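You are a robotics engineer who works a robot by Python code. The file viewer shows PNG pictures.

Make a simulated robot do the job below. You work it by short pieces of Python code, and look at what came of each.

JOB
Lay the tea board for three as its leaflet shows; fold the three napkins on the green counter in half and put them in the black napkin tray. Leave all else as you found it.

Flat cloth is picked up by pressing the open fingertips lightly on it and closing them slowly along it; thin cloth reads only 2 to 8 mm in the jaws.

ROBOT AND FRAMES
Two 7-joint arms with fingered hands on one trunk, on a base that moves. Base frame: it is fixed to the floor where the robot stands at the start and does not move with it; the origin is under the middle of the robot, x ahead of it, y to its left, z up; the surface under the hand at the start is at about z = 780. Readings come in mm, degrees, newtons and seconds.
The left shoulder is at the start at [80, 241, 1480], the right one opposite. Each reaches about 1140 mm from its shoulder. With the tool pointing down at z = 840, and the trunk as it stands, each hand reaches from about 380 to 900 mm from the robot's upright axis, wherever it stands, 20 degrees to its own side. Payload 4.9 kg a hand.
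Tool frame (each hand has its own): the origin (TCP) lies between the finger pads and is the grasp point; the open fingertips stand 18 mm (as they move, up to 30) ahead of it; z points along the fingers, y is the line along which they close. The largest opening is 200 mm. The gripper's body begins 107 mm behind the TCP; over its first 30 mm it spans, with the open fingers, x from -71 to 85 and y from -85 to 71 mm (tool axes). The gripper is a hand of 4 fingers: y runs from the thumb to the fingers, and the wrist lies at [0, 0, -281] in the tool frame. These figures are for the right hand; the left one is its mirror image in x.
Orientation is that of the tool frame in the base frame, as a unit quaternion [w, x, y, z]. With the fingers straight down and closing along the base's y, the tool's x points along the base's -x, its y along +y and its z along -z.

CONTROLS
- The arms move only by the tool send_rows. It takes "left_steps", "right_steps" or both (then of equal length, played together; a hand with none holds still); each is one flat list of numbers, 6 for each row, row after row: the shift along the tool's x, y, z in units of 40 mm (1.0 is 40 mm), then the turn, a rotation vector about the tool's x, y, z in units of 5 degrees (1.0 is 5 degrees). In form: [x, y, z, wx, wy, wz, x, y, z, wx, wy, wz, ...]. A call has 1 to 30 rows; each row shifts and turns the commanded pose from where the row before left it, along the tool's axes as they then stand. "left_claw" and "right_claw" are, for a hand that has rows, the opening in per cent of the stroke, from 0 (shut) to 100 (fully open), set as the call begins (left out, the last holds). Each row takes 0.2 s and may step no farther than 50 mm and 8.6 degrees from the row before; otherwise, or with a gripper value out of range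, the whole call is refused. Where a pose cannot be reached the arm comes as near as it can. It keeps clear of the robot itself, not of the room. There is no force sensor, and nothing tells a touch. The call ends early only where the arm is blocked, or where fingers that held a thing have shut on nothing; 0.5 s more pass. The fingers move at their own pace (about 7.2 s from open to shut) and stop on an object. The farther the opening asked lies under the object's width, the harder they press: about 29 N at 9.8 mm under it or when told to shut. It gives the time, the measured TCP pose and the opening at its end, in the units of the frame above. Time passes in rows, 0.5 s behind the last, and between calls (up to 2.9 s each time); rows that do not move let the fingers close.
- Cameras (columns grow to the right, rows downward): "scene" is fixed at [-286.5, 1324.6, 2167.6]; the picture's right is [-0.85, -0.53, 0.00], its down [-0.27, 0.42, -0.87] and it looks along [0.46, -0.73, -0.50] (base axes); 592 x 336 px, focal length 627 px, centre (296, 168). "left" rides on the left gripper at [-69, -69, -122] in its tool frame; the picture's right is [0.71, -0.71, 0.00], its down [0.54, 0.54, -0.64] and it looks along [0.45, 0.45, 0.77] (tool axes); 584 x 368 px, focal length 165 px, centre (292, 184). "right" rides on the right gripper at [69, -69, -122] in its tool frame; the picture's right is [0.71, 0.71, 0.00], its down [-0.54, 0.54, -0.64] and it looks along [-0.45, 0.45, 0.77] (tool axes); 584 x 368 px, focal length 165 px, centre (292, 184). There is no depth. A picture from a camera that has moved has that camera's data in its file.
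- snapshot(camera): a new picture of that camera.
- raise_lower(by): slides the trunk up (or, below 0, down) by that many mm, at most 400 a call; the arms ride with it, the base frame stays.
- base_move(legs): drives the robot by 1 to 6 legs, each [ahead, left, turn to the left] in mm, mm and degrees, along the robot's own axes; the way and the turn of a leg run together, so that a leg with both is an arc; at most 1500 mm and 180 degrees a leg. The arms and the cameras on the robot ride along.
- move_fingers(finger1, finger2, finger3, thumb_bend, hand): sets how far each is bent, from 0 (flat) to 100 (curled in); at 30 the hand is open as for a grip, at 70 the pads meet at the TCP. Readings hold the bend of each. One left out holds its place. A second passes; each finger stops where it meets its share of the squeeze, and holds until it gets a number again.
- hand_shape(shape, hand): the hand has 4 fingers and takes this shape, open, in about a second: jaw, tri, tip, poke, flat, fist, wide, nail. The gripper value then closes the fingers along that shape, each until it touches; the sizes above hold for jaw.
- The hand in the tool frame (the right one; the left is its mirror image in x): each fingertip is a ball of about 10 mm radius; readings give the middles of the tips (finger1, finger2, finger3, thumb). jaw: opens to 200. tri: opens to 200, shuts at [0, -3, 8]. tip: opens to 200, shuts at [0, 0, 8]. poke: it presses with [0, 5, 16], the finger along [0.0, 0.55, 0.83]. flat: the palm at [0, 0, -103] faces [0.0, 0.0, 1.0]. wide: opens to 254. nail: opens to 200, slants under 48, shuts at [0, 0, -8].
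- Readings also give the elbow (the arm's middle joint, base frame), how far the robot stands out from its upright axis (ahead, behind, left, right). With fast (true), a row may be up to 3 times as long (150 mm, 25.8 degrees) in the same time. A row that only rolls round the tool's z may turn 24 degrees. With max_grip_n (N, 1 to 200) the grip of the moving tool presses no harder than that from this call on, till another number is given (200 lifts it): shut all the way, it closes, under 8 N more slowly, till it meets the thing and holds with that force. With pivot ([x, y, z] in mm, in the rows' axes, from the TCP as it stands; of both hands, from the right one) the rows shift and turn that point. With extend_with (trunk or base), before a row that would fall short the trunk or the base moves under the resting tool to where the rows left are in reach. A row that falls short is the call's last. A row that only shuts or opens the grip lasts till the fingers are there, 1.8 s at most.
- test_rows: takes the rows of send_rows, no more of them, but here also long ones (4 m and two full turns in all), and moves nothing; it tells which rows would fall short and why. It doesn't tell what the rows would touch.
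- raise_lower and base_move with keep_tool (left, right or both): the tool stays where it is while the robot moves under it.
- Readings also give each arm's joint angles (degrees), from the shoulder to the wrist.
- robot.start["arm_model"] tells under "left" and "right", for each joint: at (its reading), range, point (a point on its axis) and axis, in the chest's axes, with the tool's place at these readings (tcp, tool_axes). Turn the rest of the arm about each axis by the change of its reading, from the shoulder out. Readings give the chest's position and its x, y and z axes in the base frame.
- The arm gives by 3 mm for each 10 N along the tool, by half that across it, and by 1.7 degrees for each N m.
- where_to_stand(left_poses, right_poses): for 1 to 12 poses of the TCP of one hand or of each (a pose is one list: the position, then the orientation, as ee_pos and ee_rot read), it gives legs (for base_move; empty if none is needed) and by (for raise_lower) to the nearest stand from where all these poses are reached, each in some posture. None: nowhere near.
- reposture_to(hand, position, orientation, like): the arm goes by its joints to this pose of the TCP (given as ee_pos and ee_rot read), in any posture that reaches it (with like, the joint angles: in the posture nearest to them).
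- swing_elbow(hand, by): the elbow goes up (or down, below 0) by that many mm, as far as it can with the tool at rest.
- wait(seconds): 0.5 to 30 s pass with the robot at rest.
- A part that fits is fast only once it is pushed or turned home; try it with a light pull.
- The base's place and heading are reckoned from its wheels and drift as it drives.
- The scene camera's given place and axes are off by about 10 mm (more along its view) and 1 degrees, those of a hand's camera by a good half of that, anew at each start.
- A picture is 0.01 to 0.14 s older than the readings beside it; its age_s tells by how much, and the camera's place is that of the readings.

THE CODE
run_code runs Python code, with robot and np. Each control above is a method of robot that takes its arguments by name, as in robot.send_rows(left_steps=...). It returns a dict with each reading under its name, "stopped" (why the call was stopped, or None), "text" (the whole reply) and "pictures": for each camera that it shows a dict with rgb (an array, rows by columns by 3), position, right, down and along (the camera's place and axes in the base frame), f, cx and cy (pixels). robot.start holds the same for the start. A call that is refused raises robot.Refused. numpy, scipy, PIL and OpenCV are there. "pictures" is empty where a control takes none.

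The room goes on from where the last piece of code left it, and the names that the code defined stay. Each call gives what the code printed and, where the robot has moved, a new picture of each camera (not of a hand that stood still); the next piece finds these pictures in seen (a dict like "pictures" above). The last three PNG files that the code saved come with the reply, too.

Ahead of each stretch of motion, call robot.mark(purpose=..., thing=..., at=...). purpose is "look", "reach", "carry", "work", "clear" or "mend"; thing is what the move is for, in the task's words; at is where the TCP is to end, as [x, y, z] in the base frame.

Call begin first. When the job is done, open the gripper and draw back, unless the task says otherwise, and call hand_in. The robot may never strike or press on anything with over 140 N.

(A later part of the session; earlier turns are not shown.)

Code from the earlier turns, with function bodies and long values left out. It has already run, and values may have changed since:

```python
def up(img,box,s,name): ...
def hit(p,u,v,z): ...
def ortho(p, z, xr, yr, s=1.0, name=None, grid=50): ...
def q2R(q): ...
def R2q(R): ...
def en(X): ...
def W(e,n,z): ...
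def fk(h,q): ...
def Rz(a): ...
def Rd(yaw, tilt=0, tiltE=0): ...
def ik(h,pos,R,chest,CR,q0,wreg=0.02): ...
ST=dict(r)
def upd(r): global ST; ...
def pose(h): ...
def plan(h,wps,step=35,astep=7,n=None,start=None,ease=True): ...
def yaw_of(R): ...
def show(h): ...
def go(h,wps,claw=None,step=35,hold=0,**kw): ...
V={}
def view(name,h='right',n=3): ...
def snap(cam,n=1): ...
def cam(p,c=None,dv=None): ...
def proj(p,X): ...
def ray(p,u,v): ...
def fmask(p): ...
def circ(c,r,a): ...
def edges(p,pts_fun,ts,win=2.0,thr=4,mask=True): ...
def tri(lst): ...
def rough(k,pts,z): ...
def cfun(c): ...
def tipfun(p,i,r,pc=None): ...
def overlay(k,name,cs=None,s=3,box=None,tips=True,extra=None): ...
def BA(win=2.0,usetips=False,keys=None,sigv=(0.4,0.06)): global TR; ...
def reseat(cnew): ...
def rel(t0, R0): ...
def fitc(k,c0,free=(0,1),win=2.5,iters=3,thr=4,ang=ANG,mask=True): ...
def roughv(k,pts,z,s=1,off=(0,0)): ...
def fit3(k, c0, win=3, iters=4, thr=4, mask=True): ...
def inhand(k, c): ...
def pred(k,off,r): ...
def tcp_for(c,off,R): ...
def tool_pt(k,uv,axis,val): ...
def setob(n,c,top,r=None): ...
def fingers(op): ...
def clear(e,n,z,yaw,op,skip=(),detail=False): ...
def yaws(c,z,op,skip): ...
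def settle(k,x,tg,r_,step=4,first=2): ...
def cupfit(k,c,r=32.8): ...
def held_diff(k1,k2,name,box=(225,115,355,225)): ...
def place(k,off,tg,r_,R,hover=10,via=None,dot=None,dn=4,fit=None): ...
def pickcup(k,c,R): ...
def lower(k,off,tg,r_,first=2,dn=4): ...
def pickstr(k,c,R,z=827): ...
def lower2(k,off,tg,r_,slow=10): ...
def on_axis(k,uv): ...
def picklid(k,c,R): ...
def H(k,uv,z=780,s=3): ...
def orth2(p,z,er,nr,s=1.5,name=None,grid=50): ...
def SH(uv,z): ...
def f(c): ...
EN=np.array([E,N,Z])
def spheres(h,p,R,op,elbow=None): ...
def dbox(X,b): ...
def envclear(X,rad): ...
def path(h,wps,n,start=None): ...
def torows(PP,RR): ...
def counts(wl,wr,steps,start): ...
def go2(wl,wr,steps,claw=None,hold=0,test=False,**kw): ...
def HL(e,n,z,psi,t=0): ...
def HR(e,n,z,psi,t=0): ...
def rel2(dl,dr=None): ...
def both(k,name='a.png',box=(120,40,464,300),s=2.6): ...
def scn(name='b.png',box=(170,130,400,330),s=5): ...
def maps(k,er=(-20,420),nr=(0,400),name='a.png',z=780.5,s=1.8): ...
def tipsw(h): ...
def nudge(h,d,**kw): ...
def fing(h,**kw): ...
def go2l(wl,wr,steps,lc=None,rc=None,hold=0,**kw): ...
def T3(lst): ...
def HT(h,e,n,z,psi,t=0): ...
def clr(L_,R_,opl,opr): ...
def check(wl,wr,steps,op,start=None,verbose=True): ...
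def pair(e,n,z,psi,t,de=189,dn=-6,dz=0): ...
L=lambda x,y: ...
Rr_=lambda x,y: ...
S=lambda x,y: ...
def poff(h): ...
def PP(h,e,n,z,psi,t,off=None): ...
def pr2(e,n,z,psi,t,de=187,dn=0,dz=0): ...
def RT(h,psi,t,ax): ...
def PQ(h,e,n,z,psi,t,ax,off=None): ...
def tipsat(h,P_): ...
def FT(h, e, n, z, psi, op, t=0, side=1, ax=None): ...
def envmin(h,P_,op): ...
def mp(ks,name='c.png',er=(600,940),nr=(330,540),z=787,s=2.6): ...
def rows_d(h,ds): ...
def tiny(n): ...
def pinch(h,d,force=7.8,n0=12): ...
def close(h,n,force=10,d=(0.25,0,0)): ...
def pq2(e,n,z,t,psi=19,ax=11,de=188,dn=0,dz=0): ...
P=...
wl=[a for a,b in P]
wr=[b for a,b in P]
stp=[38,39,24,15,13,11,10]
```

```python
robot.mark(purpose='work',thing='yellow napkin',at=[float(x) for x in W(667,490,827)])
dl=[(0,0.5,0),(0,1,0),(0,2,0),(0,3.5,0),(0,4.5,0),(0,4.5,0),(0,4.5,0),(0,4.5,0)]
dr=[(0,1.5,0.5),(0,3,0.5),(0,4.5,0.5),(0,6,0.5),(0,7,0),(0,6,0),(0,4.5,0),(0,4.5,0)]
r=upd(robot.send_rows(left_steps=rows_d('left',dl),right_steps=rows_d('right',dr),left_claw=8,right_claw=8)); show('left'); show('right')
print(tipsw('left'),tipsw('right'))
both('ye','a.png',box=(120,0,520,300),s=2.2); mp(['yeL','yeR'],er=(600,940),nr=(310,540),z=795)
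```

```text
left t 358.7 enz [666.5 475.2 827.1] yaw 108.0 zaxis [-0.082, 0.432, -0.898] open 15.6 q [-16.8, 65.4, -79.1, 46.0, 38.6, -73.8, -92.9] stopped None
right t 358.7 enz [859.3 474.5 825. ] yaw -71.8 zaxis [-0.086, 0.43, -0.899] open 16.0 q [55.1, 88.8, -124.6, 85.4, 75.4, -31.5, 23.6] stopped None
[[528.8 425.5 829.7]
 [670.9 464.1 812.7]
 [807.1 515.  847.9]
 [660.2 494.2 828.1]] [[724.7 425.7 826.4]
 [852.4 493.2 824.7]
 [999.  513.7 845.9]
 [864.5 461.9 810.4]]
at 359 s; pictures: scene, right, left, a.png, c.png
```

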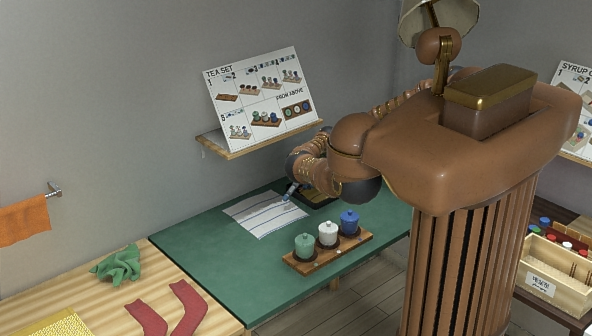

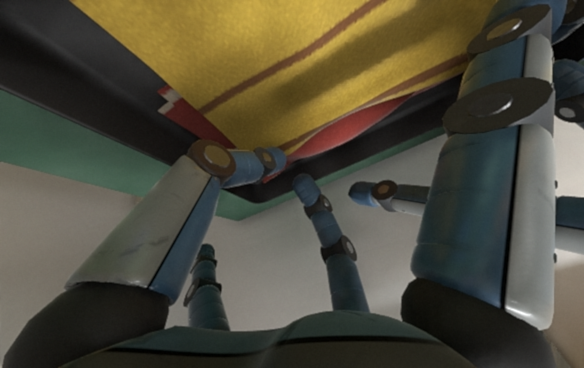

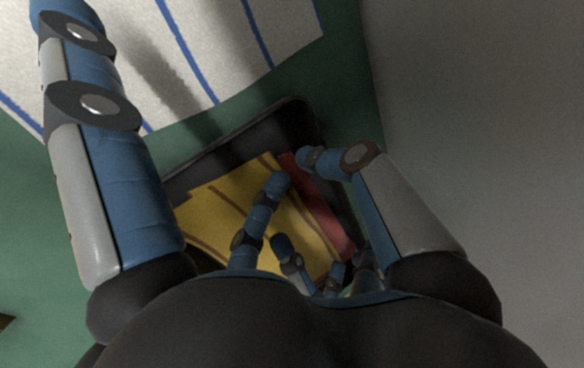

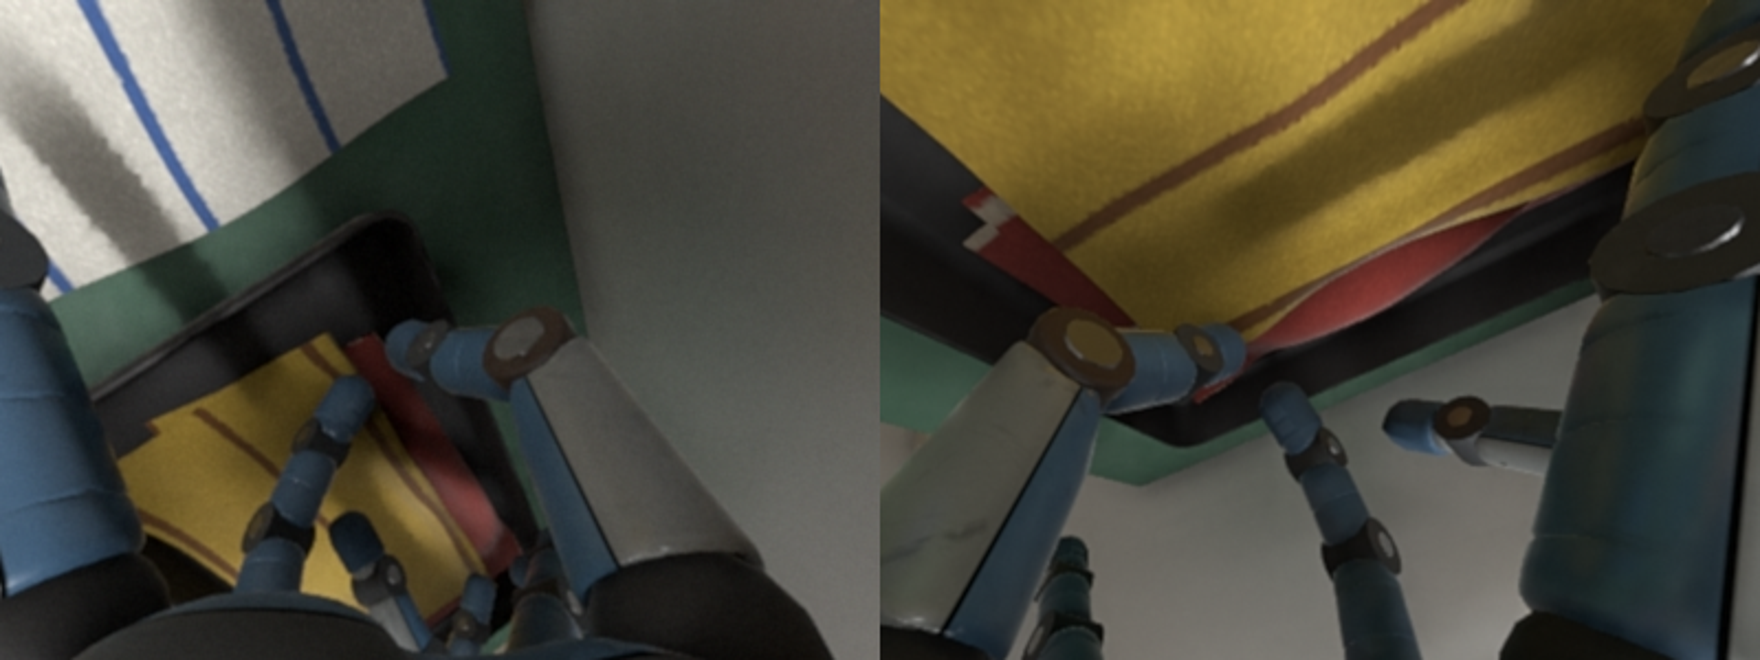

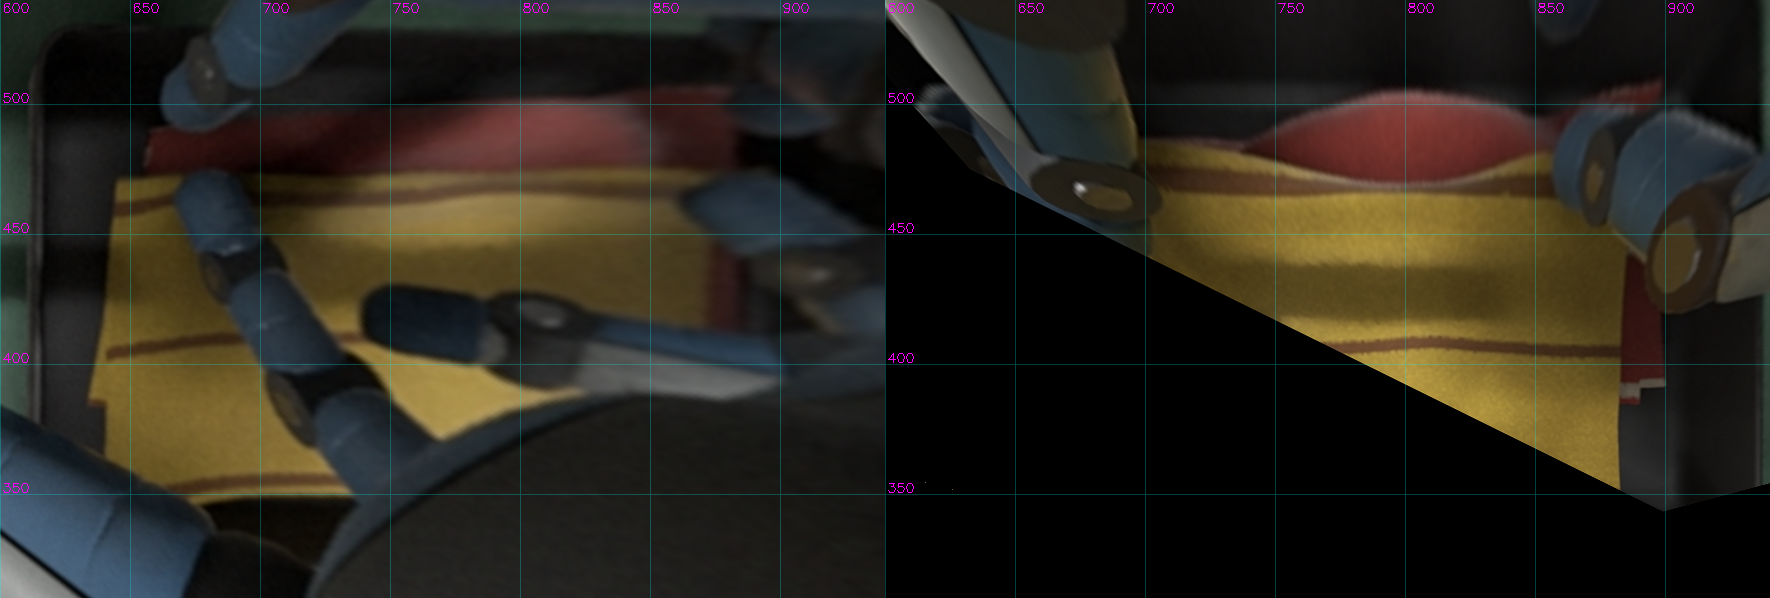

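```python
pl,Rl=pose('left'); pr,Rr=pose('right')
D=lambda p_,d: p_+np.array(d,float)@EN
wl=[(D(pl,(3,-24,2)),Rl),(D(pl,(3,-26,-10)),Rl),(D(pl,(3,15,-13)),Rl)]; wr=[(D(pr,(-3,-22,3)),Rr),(D(pr,(-3,-24,-8)),Rr),(D(pr,(-3,15,-11)),Rr)]
check(wl,wr,[12,6,5],(16,16))
print(np.round(fingers(16),0)[::4])
view('yeL','left',8); up(V['yeL']['rgb'],(160,110,380,300),6,'a.png')
```

```text
rows [3, 3, 9] {('left', 'shelf'): (9.1, 15), ('left', 'trF'): (1.1, 15), ('right', 'trF'): (1.7, 15), ('left', 'trN'): (22.8, 6), ('right', 'trN'): (23.7, 6), ('right', 'trR'): (24.1, 15)} hands [13, 12, 10, 8, 8, 8, 8, 8, 8, 8, 8, 7, 7, 7, 7, 7] {'left': [-23.0, 66.0, -77.0, 34.0, 41.0, -68.0, -97.0], 'right': [53.0, 87.0, -124.0, 80.0, 78.0, -31.0, 19.0]}
[[  18.    8.   10.]
 [  30.   -5.   12.]
 [  42.  -18.   14.]
 [  54.  -37.   16.]
 [  66.  -56.   17.]
 [  60.  -90.   18.]
 [  55. -125.   18.]]
at 359 s; pictures: a.png
```

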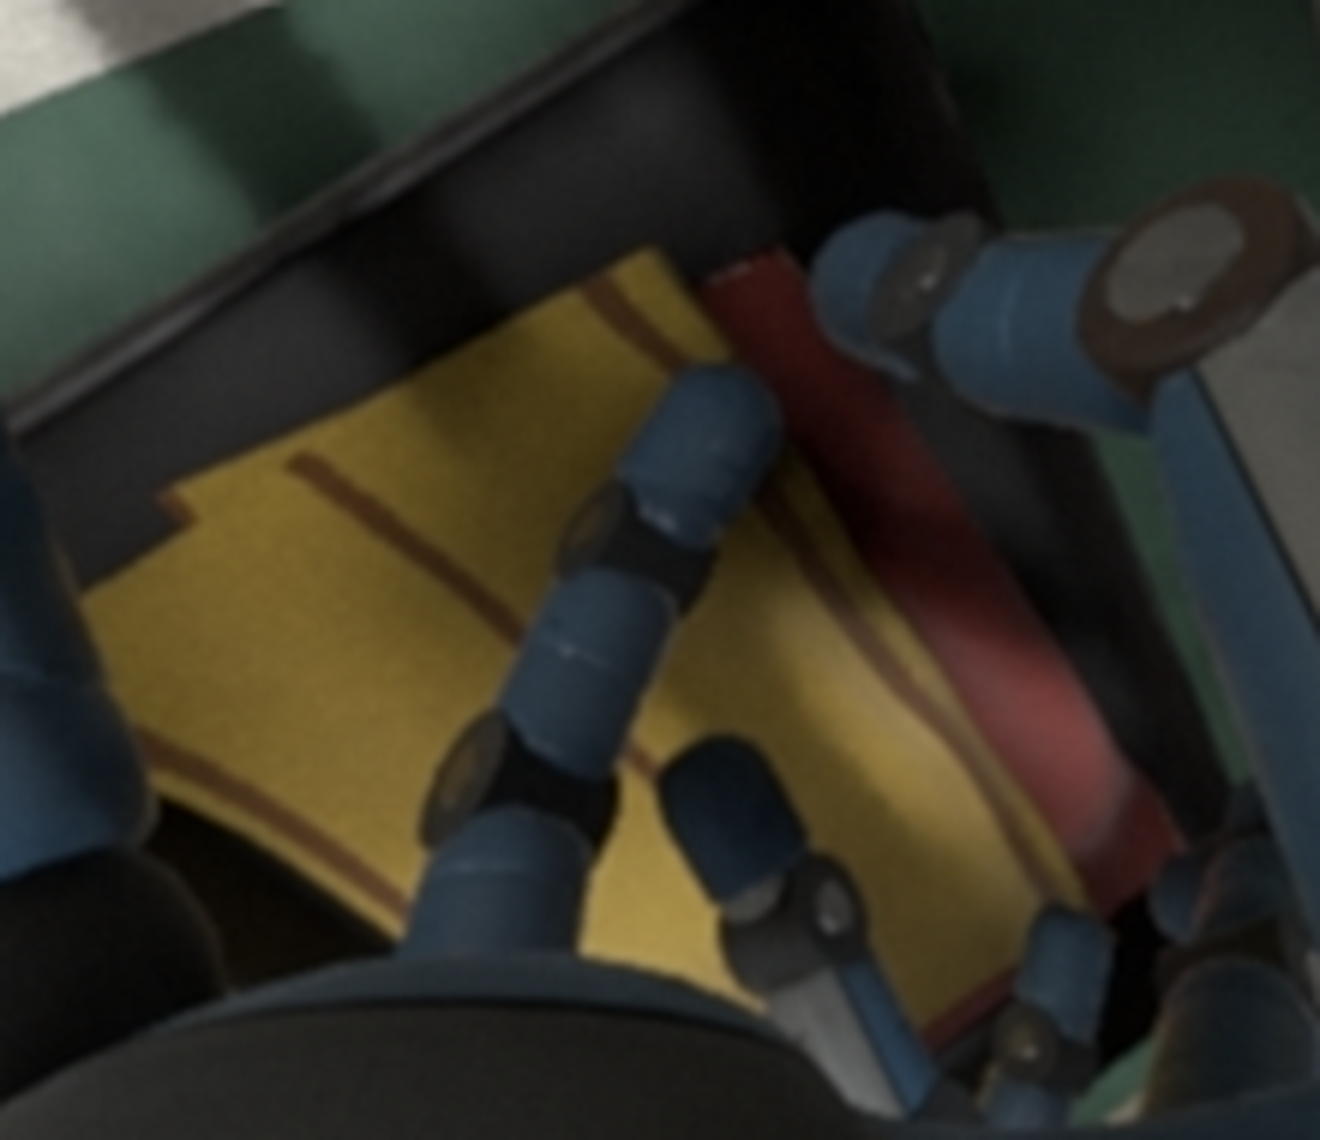

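```python
robot.mark(purpose='mend',thing='yellow napkin',at=[float(x) for x in W(669,482,816)])
dl=[(1,-11,2),(1,-12,0),(1,-9,-4),(0,-1,-5),(0,0,-2.5),(0,4,-0.5),(0,4,-0.5),(0,4,-0.5)]
dr=[(-1,-10,3),(-1,-11,0),(-1,-9,-3),(0,-1,-5),(0,0,-2.2),(0,4,-0.5),(0,4,-0.5),(0,4,-0.5)]
r=upd(robot.send_rows(left_steps=rows_d('left',dl),right_steps=rows_d('right',dr))); show('left'); show('right')
print(tipsw('left'),tipsw('right'))
view('yfL','left'); view('yfR'); mp(['yfL','yfR'],er=(600,940),nr=(310,540),z=795)
```

```text
left t 360.6 enz [669.5 453.7 816.1] yaw 108.0 zaxis [-0.082, 0.431, -0.899] open 15.6 q [-15.7, 63.6, -79.6, 50.1, 36.9, -75.3, -90.3] stopped None
right t 360.6 enz [856.3 455.6 816.4] yaw -71.8 zaxis [-0.088, 0.429, -0.899] open 16.0 q [56.5, 88.4, -125.3, 88.2, 71.0, -31.3, 27.4] stopped None
[[531.7 404.1 819. ]
 [673.8 442.5 801.7]
 [810.1 493.3 836.7]
 [663.2 472.6 817.1]] [[721.8 406.8 818.2]
 [849.5 474.3 816.1]
 [996.1 494.9 836.9]
 [861.5 443.1 801.8]]
at 361 s; pictures: scene, right, left, c.png
```

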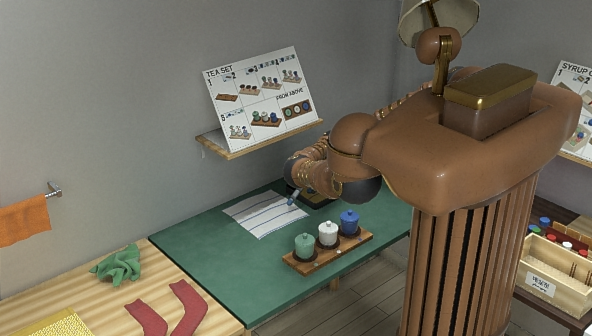

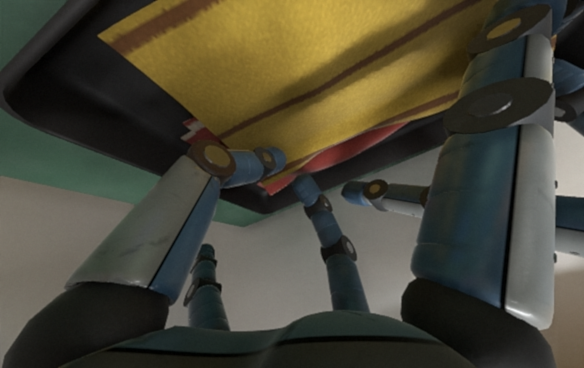

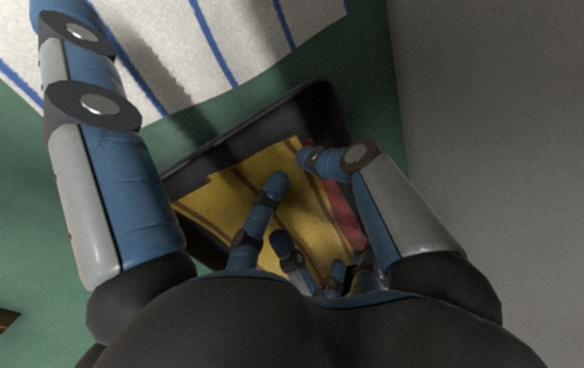

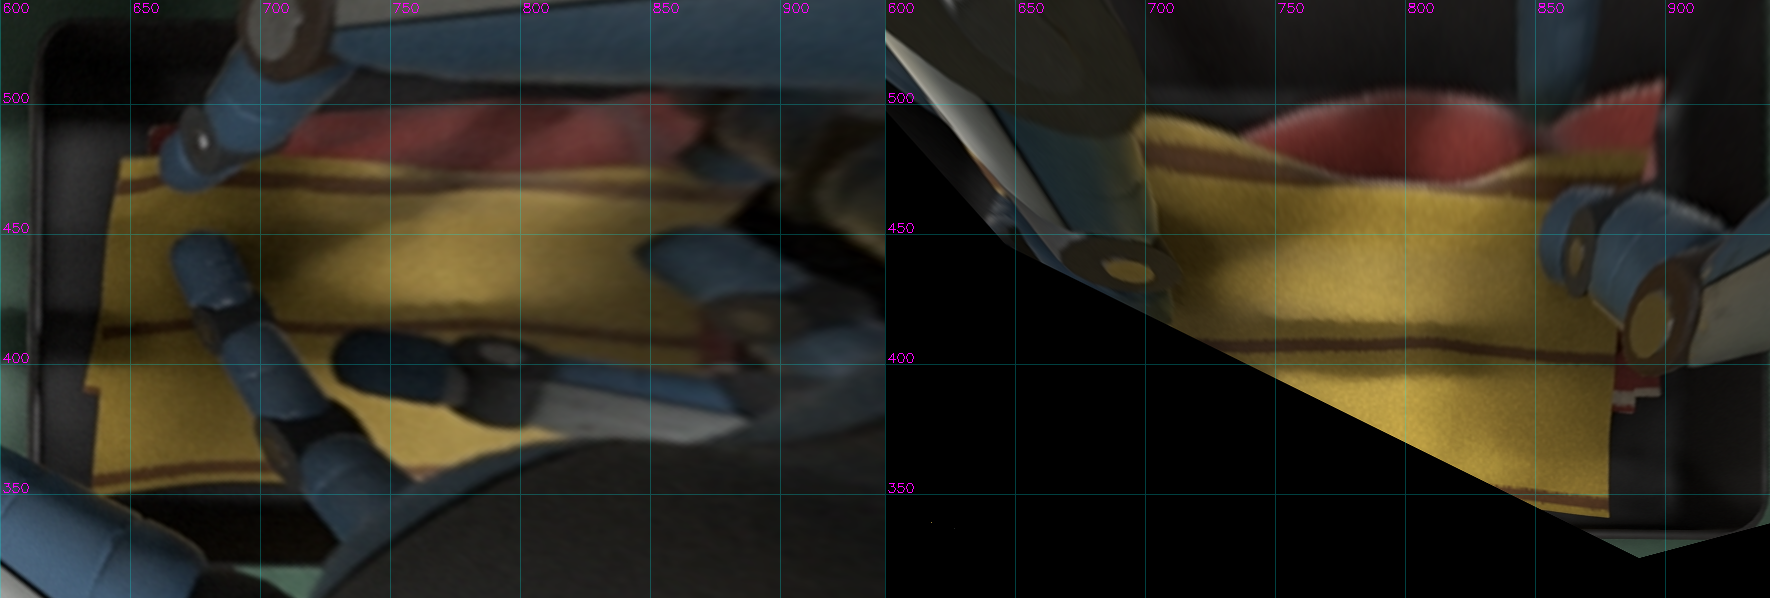

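```python
dl=[(0,0,0.3),(0,3,0),(0,3.5,0),(0,3.5,0),(0,3,0)]
dr=[(0,0,-1.3),(0,3,-0.2),(0,3.5,0),(0,3.5,0),(0,3,0)]
r=upd(robot.send_rows(left_steps=rows_d('left',dl),right_steps=rows_d('right',dr))); show('left'); show('right')
print(tipsw('left'),tipsw('right'))
view('ygL','left'); view('ygR'); mp(['ygL','ygR'],er=(600,940),nr=(310,540),z=795)
```

```text
left t 362.1 enz [669.7 466.9 816.4] yaw 107.9 zaxis [-0.081, 0.433, -0.898] open 15.6 q [-17.2, 64.3, -78.8, 46.2, 37.5, -73.6, -92.2] stopped None
right t 362.1 enz [855.7 469.  814.5] yaw -71.8 zaxis [-0.088, 0.429, -0.899] open 16.0 q [55.3, 87.7, -124.8, 85.7, 73.2, -31.4, 25.0] stopped None
[[531.9 417.5 819.1]
 [674.  455.8 802. ]
 [810.4 506.3 837.1]
 [663.4 485.8 817.4]] [[721.2 420.2 816.3]
 [848.8 487.7 814.2]
 [995.5 508.3 835. ]
 [860.9 456.4 799.9]]
at 362 s; pictures: scene, right, left, c.png
```

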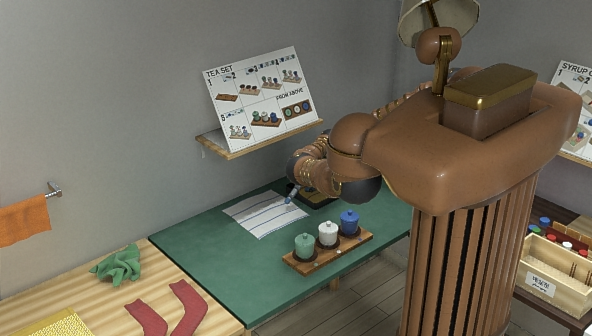

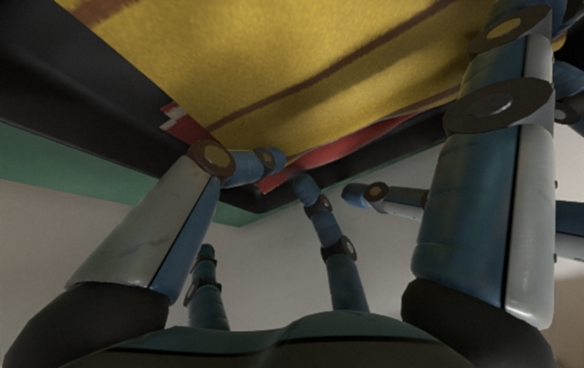

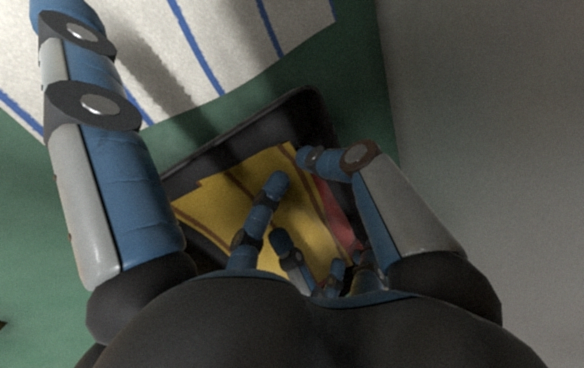

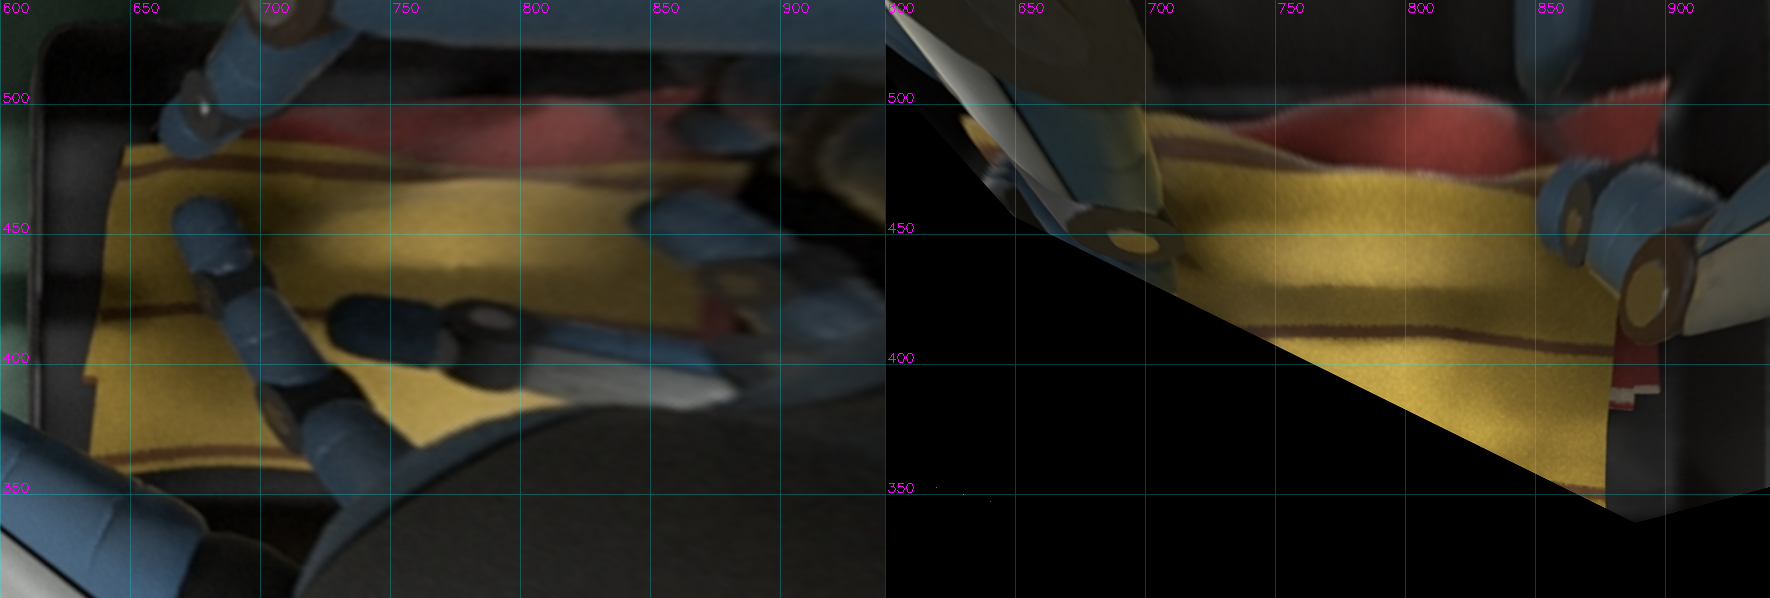

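```python
pl,Rl=pose('left'); pr,Rr=pose('right')
wl=[(D(pl,(0,-12,32)),Rl),FT('left',655,385,852,19,70,6),FT('left',649,366,835,19,70),FT('left',649,366,802,19,70)]
wr=[(D(pr,(0,-12,32)),Rr),FT('right',862,380,852,17,70,6),FT('right',865,359,835,15,70),FT('right',865,359,802,15,70)]
stp=[14,20,12,11]
check(wl[:1],wr[:1],stp[:1],(30,30))
check(wl[1:],wr[1:],stp[1:],(70,70),start={'left':wl[0],'right':wr[0]})
check([FT('left',649,393,795,19,70)],[FT('right',865,382,795,15,70)],[5],(70,70),start={'left':wl[-1],'right':wr[-1]})
```

```text
rows [3] {('left', 'trF'): (19.1, 0), ('right', 'trF'): (16.5, 0), ('right', 'trR'): (23.0, 0)} hands [7, 7, 7, 7] {'left': [-16.0, 65.0, -79.0, 51.0, 38.0, -78.0, -91.0], 'right': [57.0, 90.0, -124.0, 89.0, 75.0, -32.0, 25.0]}
rows [7, 3, 3] {('right', 'trN'): (5.5, 13), ('left', 'trN'): (12.5, 13), ('left', 'trL'): (16.0, 13)} hands [9, 11, 12, 14, 16, 18, 20, 23, 25, 28, 30, 30, 30, 30] {'left': [-11.0, 59.0, -72.0, 59.0, 54.0, -88.0, -95.0], 'right': [57.0, 93.0, -129.0, 93.0, 92.0, -51.0, 20.0]}
rows [6] {('left', 'trN'): (12.5, 0), ('left', 'trL'): (13.6, 6), ('right', 'trN'): (5.5, 0), ('left', 'shelf'): (21.8, 6)} hands [30, 30, 30, 29, 29, 29, 29] {'left': [-14.0, 61.0, -71.0, 51.0, 56.0, -85.0, -100.0], 'right': [55.0, 91.0, -127.0, 88.0, 92.0, -53.0, 17.0]}
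at 362 s; pictures: none, as the robot has not moved
```

```python
robot.mark(purpose='mend',thing='yellow napkin',at=[float(x) for x in wl[-1][0]])
wl[-1]=FT('left',649,366,812,19,70); wr[-1]=FT('right',865,360,812,15,70)
go2(wl,wr,stp,claw=35)
print(tipsw('left'),tipsw('right'))
view('yhL','left'); view('yhR'); mp(['yhL','yhR'],er=(600,940),nr=(310,540),z=789); both('yh','a.png',box=(160,0,524,300),s=2.4)
```

```text
left t 365.8 enz [663.6 323.9 820.2] yaw 109.4 zaxis [-0.004, 0.005, -1.0] open 68.2 q [-10.0, 59.5, -72.6, 62.0, 54.7, -89.2, -93.7] stopped None
right t 365.8 enz [876.9 315.4 820.5] yaw -75.0 zaxis [-0.001, 0.003, -1.0] open 69.4 q [58.3, 93.0, -125.9, 94.6, 89.8, -53.8, 20.9] stopped None
[[525.7 276.3 833.2]
 [678.8 281.4 810.3]
 [802.4 372.6 832.8]
 [648.5 365.8 812.8]] [[ 739.   278.8  831.2]
 [ 865.4  358.8  812.9]
 [1018.1  352.8  834.4]
 [ 888.7  271.8  812.1]]
at 366 s; pictures: scene, right, left, c.png, a.png
```

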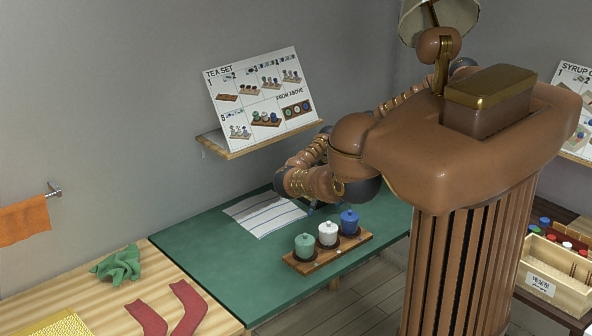

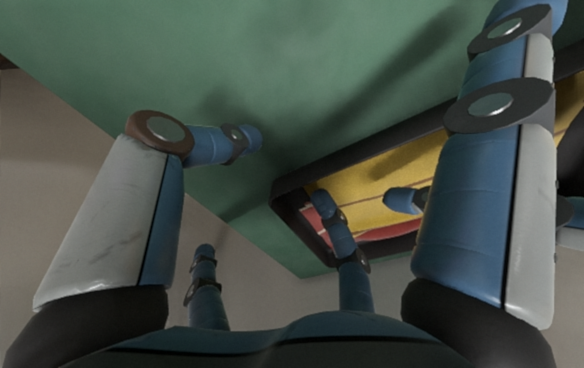

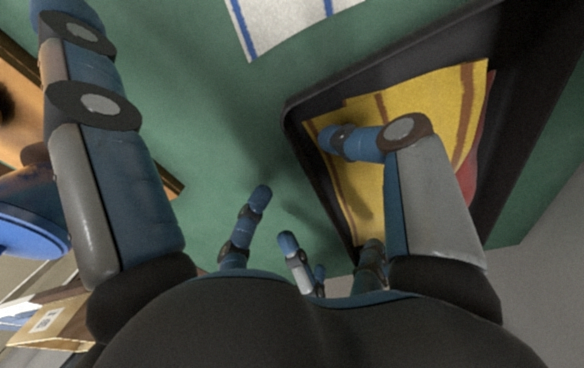

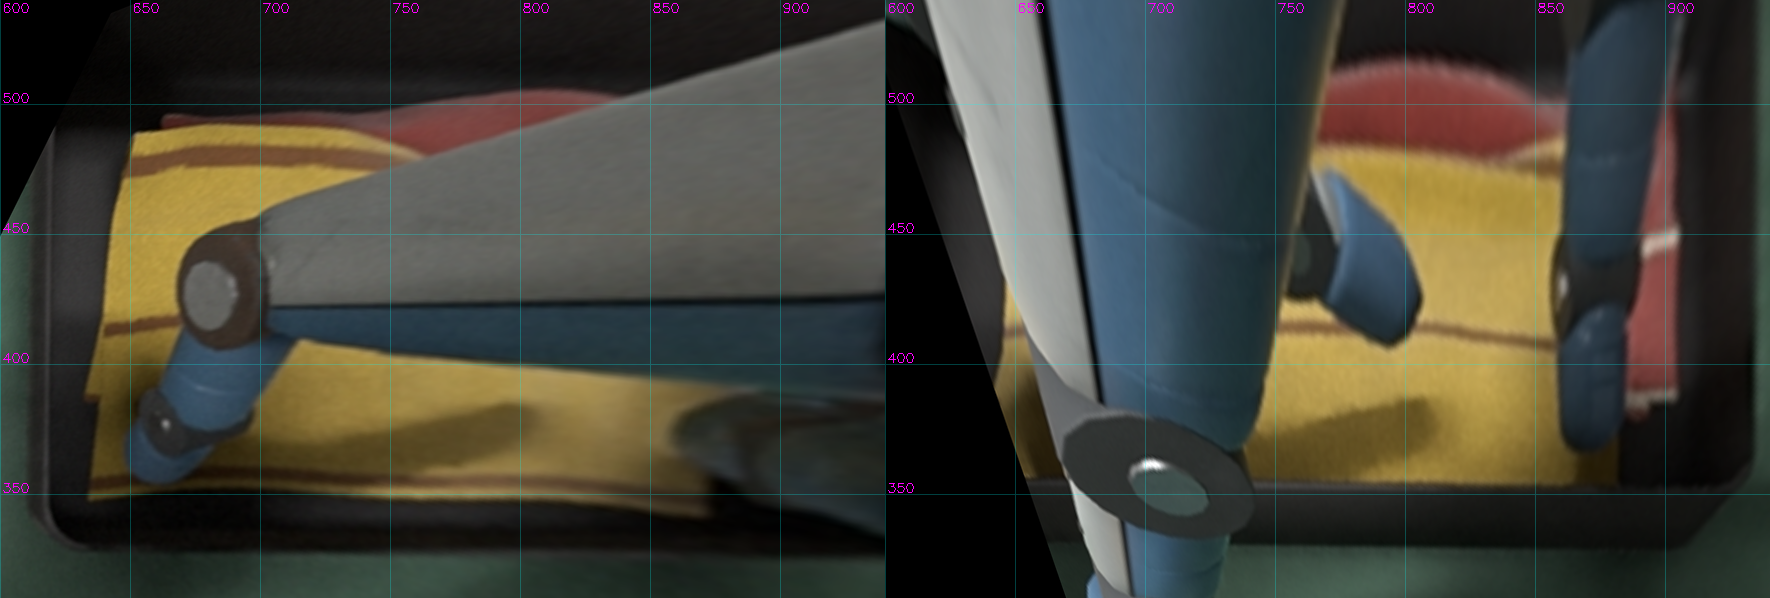

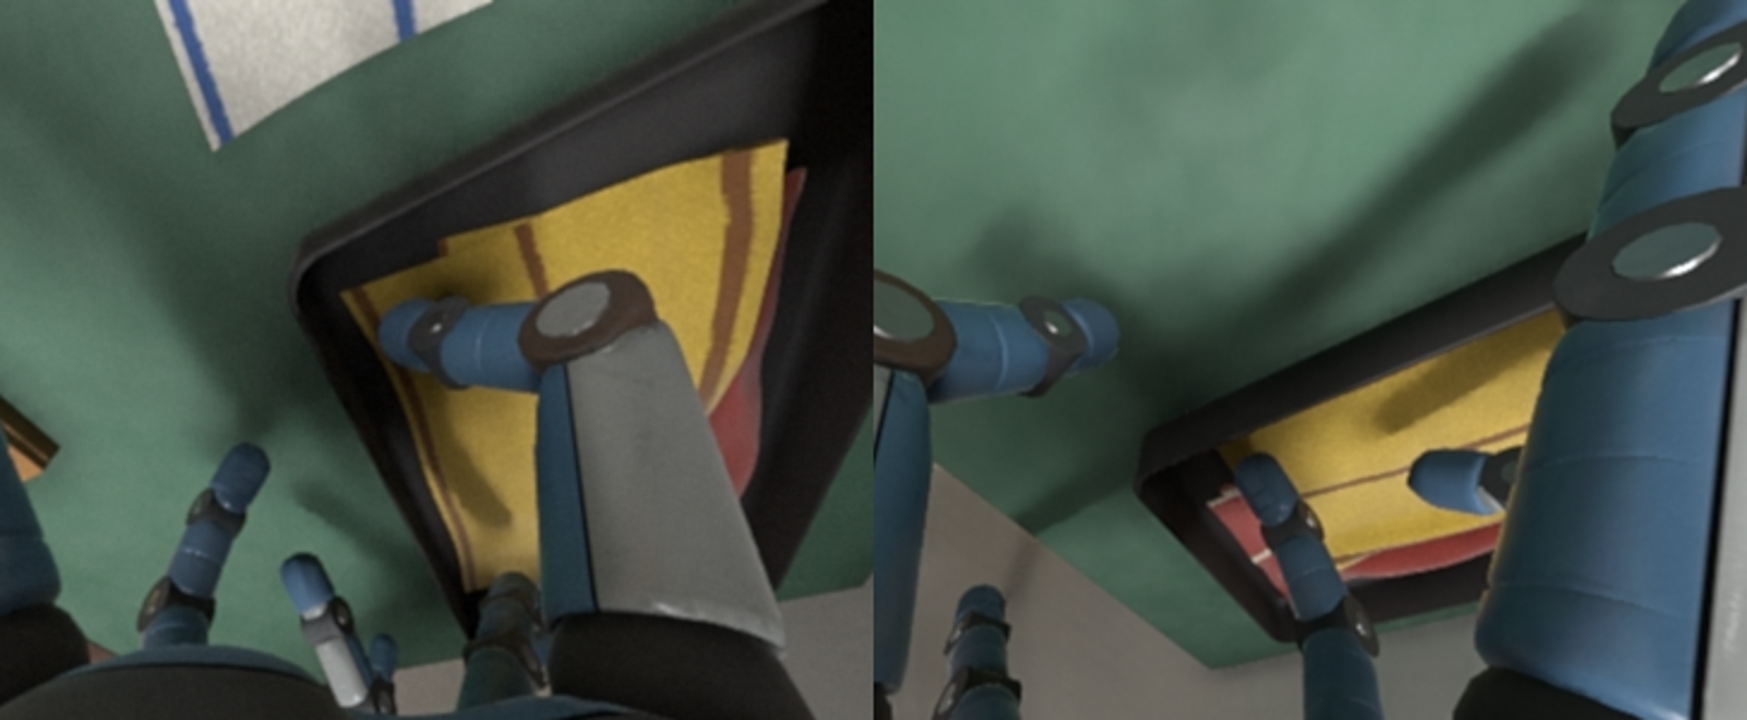

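```python
dl=[(0,-3.5,-8),(0,-3.5,-7),(0,0,-3),(0,0,0)]+[(0,4.5,0)]*6
dr=[(0,0,-8),(0,0,-7),(0,0,-3),(0,0,0)]+[(0,3.8,0)]*6
r=upd(robot.send_rows(left_steps=rows_d('left',dl),right_steps=rows_d('right',dr))); show('left'); show('right')
print(tipsw('left')[3],tipsw('right')[1])
both('yi','a.png',box=(160,0,524,300),s=2.4); mp(['yiL','yiR'],er=(600,940),nr=(310,540),z=789)
```

```text
left t 368.3 enz [663.7 343.4 803.4] yaw 109.2 zaxis [-0.005, 0.007, -1.0] open 68.6 q [-12.3, 59.8, -71.7, 55.2, 54.6, -86.1, -97.3] stopped None
right t 368.3 enz [877.6 338.3 803.1] yaw -75.1 zaxis [0.0, 0.004, -1.0] open 69.4 q [55.9, 90.3, -126.0, 89.0, 90.6, -53.6, 18.3] stopped None
[648.7 385.4 796.1] [866.2 381.8 795.6]
at 368 s; pictures: scene, right, left, a.png, c.png
```

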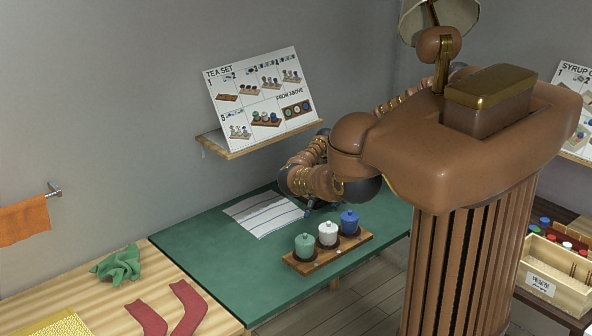

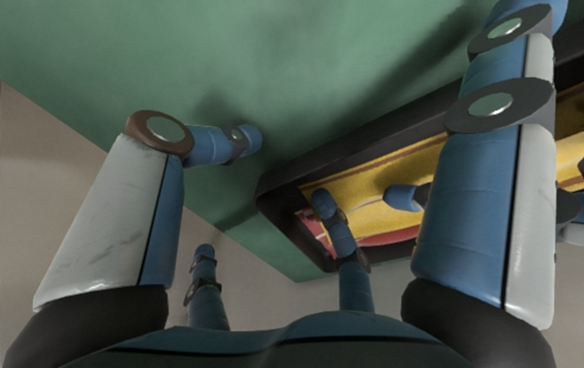

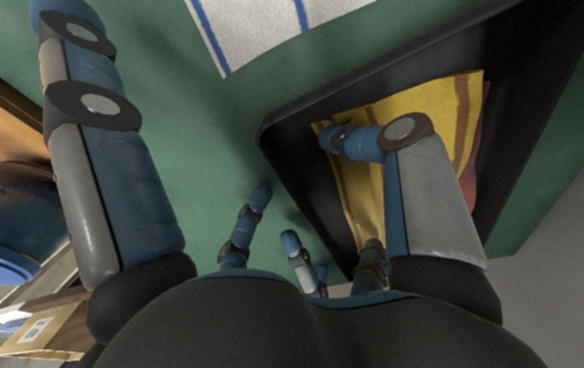

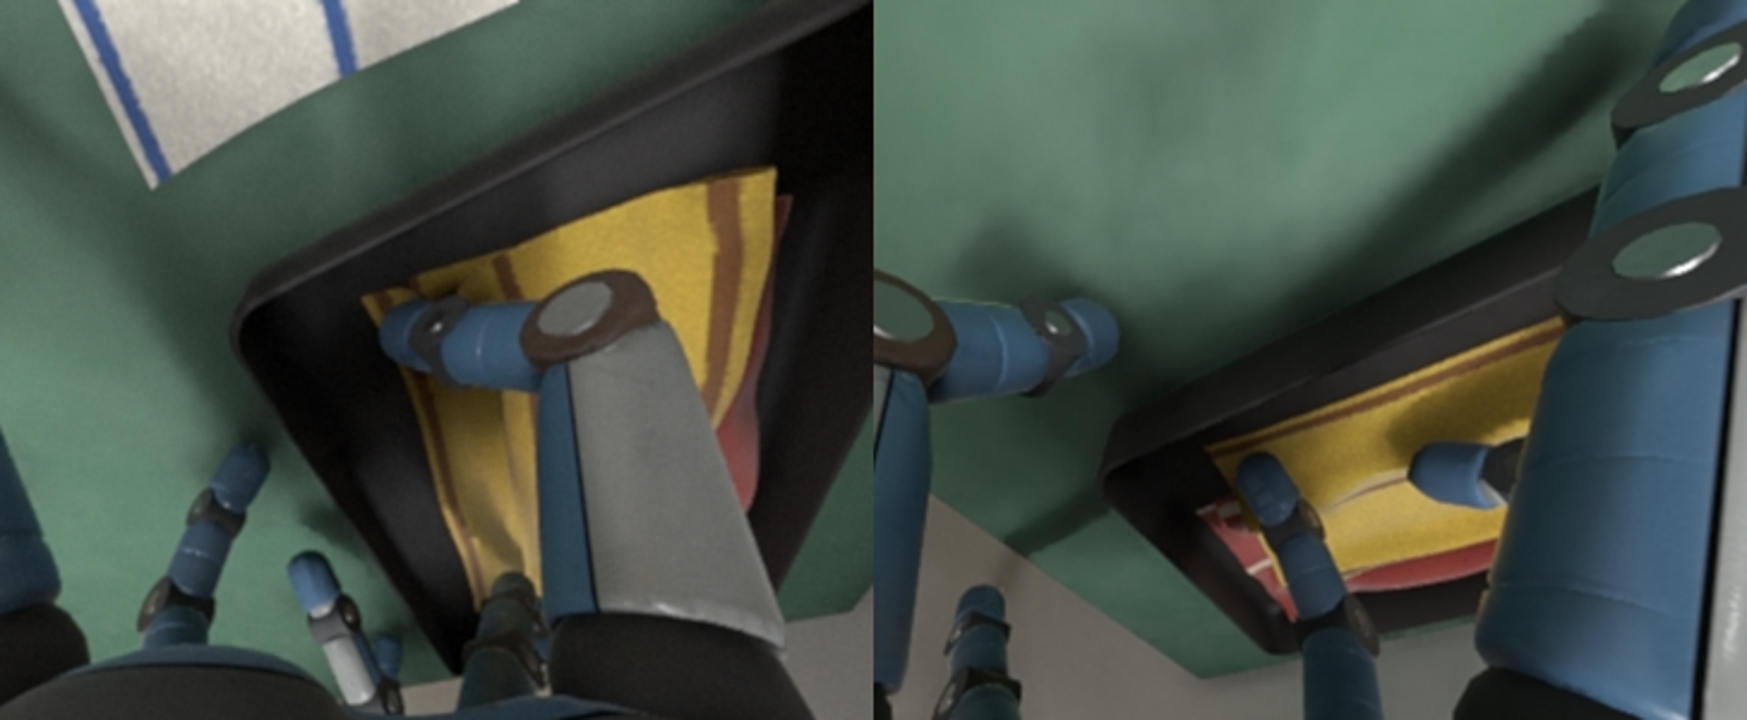

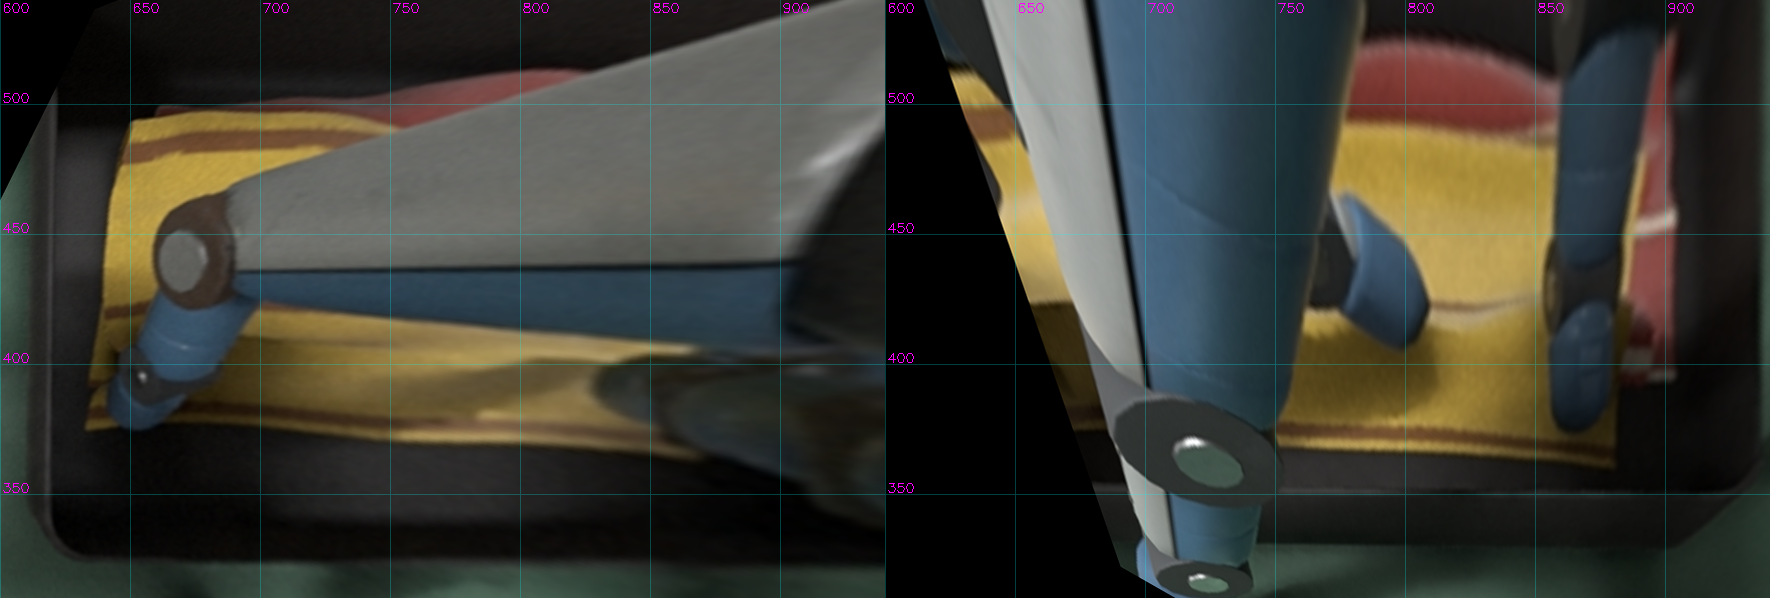

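```python
pl,Rl=pose('left'); pr,Rr=pose('right')
Lh=HT('left',675,392,846,17,6); Rh=HT('right',859,415,846,17,1)
wl=[(D(pl,(0,0,36)),Rl),Lh]; wr=[(D(pr,(0,0,36)),Rr),Rh]
check(wl,wr,[12,14],(70,70))
check([HT('left',676,398,803,17,6)],[HT('right',859,420,806,17,1)],[10],(40,30),start={'left':Lh,'right':Rh})
check([HT('left',676,398,803,17,6)],[HT('right',856,431,806,17,1)],[10],(60,52),start={'left':Lh,'right':Rh})
```

```text
rows [3, 6] {('left', 'trN'): (13.2, 7), ('left', 'trL'): (13.9, 0), ('right', 'trN'): (14.7, 6), ('left', 'shelf'): (7.5, 9)} hands [31, 31, 31, 31, 26, 19, 12, 5, -3, -10] {'left': [-17.0, 65.0, -71.0, 47.0, 54.0, -84.0, -102.0], 'right': [49.0, 90.0, -121.0, 77.0, 97.0, -59.0, 10.0]}
rows [5] {('left', 'shelf'): (2.7, 5), ('left', 'trN'): (-6.2, 5), ('right', 'trN'): (20.1, 5)} hands [-10, -10, -10, -9, -9, -9] {'left': [-21.0, 64.0, -71.0, 38.0, 54.0, -79.0, -105.0], 'right': [48.0, 86.0, -122.0, 73.0, 96.0, -57.0, 8.0]}
rows [5] {('left', 'shelf'): (2.7, 5), ('left', 'trN'): (-11.3, 5), ('right', 'trN'): (22.4, 5), ('right', 'trF'): (24.0, 5)} hands [-10, -12, -14, -16, -18, -20] {'left': [-21.0, 64.0, -71.0, 38.0, 54.0, -79.0, -105.0], 'right': [46.0, 86.0, -121.0, 71.0, 97.0, -58.0, 7.0]}
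at 368 s; pictures: none, as the robot has not moved
```

```python
_sph=spheres
def spheres(h,p,R,op,elbow=None):
    if not isinstance(op,list): return _sph(h,p,R,op,elbow)
    k=len(fingers(0)); a,ra=_sph(h,p,R,op[0],elbow); b,rb=_sph(h,p,R,op[1],elbow)  # op=[near,far]
    if h=='left': b[:k]=a[:k]
    else: b[k:2*k]=a[k:2*k]
    return b,rb
Lp=HT('left',679,398,803.5,19,6); Rp=HT('right',869,395,803.5,19,6)
Lh=HT('left',679,396,842,19,6); Rh=HT('right',869,393,842,19,6)
check([(D(pl,(0,0,36)),Rl),Lh],[(D(pr,(0,0,36)),Rr),Rh],[12,14],(70,70))
check([Lp],[Rp],[10],([0,76],[0,76]),start={'left':Lh,'right':Rh})
check([Lp],[Rp],[10],([0,124],[0,124]),start={'left':Lp,'right':Rp})
```

```text
rows [3, 4] {('left', 'trN'): (10.2, 6), ('left', 'trL'): (13.9, 0), ('right', 'trN'): (10.2, 6), ('left', 'shelf'): (3.2, 7), ('right', 'trR'): (24.5, 6)} hands [31, 31, 31, 31, 26, 20, 14, 9] {'left': [-19.0, 66.0, -71.0, 43.0, 54.0, -83.0, -101.0], 'right': [55.0, 91.0, -122.0, 85.0, 93.0, -52.0, 11.0]}
rows [4] {('left', 'shelf'): (2.3, 3), ('left', 'trN'): (6.8, 4), ('right', 'trN'): (-2.3, 4), ('right', 'trR'): (19.1, 4)} hands [11, 11, 11, 11, 11] {'left': [-22.0, 65.0, -71.0, 36.0, 54.0, -79.0, -104.0], 'right': [54.0, 87.0, -123.0, 82.0, 91.0, -51.0, 10.0]}
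rows [1] {('left', 'shelf'): (2.3, 0), ('left', 'trN'): (6.8, 0), ('left', 'trL'): (24.4, 0), ('right', 'trN'): (-2.3, 0), ('right', 'trR'): (19.1, 0)} hands [14, 14] {'left': [-22.0, 65.0, -71.0, 36.0, 54.0, -79.0, -104.0], 'right': [54.0, 87.0, -123.0, 82.0, 91.0, -51.0, 10.0]}
at 368 s; pictures: none, as the robot has not moved
```

```python
RL_=RT('left',19,7.5,19); RR_=RT('right',19,7.5,38)
Lp=(W(679,397,803),RL_); Rp=(W(869,394,803),RR_)
Lh=(W(679,394,840),RL_); Rh=(W(869,391,840),RR_)
check([Lp],[Rp],[10],([0,76],[0,76]),start={'left':Lh,'right':Rh})
check([Lp],[Rp],[10],([0,124],[0,124]),start={'left':Lp,'right':Rp})
go2l([(D(pl,(0,0,38)),Rl),Lh],[(D(pr,(0,0,38)),Rr),Rh],[13,14])
fing('left',finger1=0,finger3=0,finger2=75,thumb_bend=54); fing('right',finger1=0,finger3=0,finger2=54,thumb_bend=75)
upd(robot.wait(seconds=2.0)); print(ST['left_fingertips'],ST['right_fingertips']); print(tipsw('left'),tipsw('right'))
both('yj','a.png',box=(160,0,524,300),s=2.4); mp(['yjL','yjR'],er=(600,940),nr=(310,540),z=790)
```

```text
rows [4] {('left', 'shelf'): (10.4, 4), ('left', 'trN'): (4.7, 4), ('right', 'trN'): (2.7, 4), ('right', 'trR'): (17.7, 4)} hands [11, 11, 11, 11, 11] {'left': [-21.0, 64.0, -72.0, 39.0, 53.0, -79.0, -102.0], 'right': [55.0, 86.0, -122.0, 81.0, 93.0, -50.0, 7.0]}
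rows [1] {('left', 'shelf'): (10.4, 1), ('left', 'trN'): (4.7, 0), ('left', 'trL'): (24.9, 1), ('right', 'trN'): (2.7, 0), ('right', 'trR'): (17.7, 0)} hands [13, 13] {'left': [-21.0, 64.0, -72.0, 39.0, 53.0, -79.0, -102.0], 'right': [55.0, 86.0, -122.0, 81.0, 93.0, -50.0, 7.0]}
left t 370.3 enz [678.6 394.  838.4] yaw 109.0 zaxis [-0.041, 0.117, -0.992] open 69.4 q [-16.5, 65.0, -72.5, 48.1, 52.8, -84.1, -98.7] stopped None
right t 370.3 enz [867.9 391.3 838.9] yaw -70.6 zaxis [-0.078, 0.098, -0.992] open 69.4 q [56.3, 90.3, -121.0, 86.0, 93.8, -51.8, 9.3] stopped None
left [[0.0, 38.3, 9.3], [-0.2, -50.6, 8.3]] [0.0, 58.0, 0.0, 54.0] z 838.4 None
right [[0.4, 49.0, 7.3], [0.2, -26.0, 8.2]] [0.0, 54.0, 0.0, 64.0] z 838.6 None
[[-153.9, 0.1, -21.0], [0.1, 18.3, 7.7], [147.0, 0.0, -13.0], [-0.2, -50.6, 8.3]] [[137.9, -0.2, -6.2], [0.4, 49.0, 7.3], [-146.0, -0.3, -13.9], [0.3, -0.9, 2.8]]
[[534.1 341.6 859.3]
 [684.5 377.9 828.5]
 [818.3 440.4 851.3]
 [662.  442.5 836.5]] [[ 738.9  344.8  850.4]
 [ 851.4  437.9  837.2]
 [1007.   438.2  846.4]
 [ 868.1  390.7  835.7]]
at 375 s; pictures: scene, right, left, a.png, c.png
```

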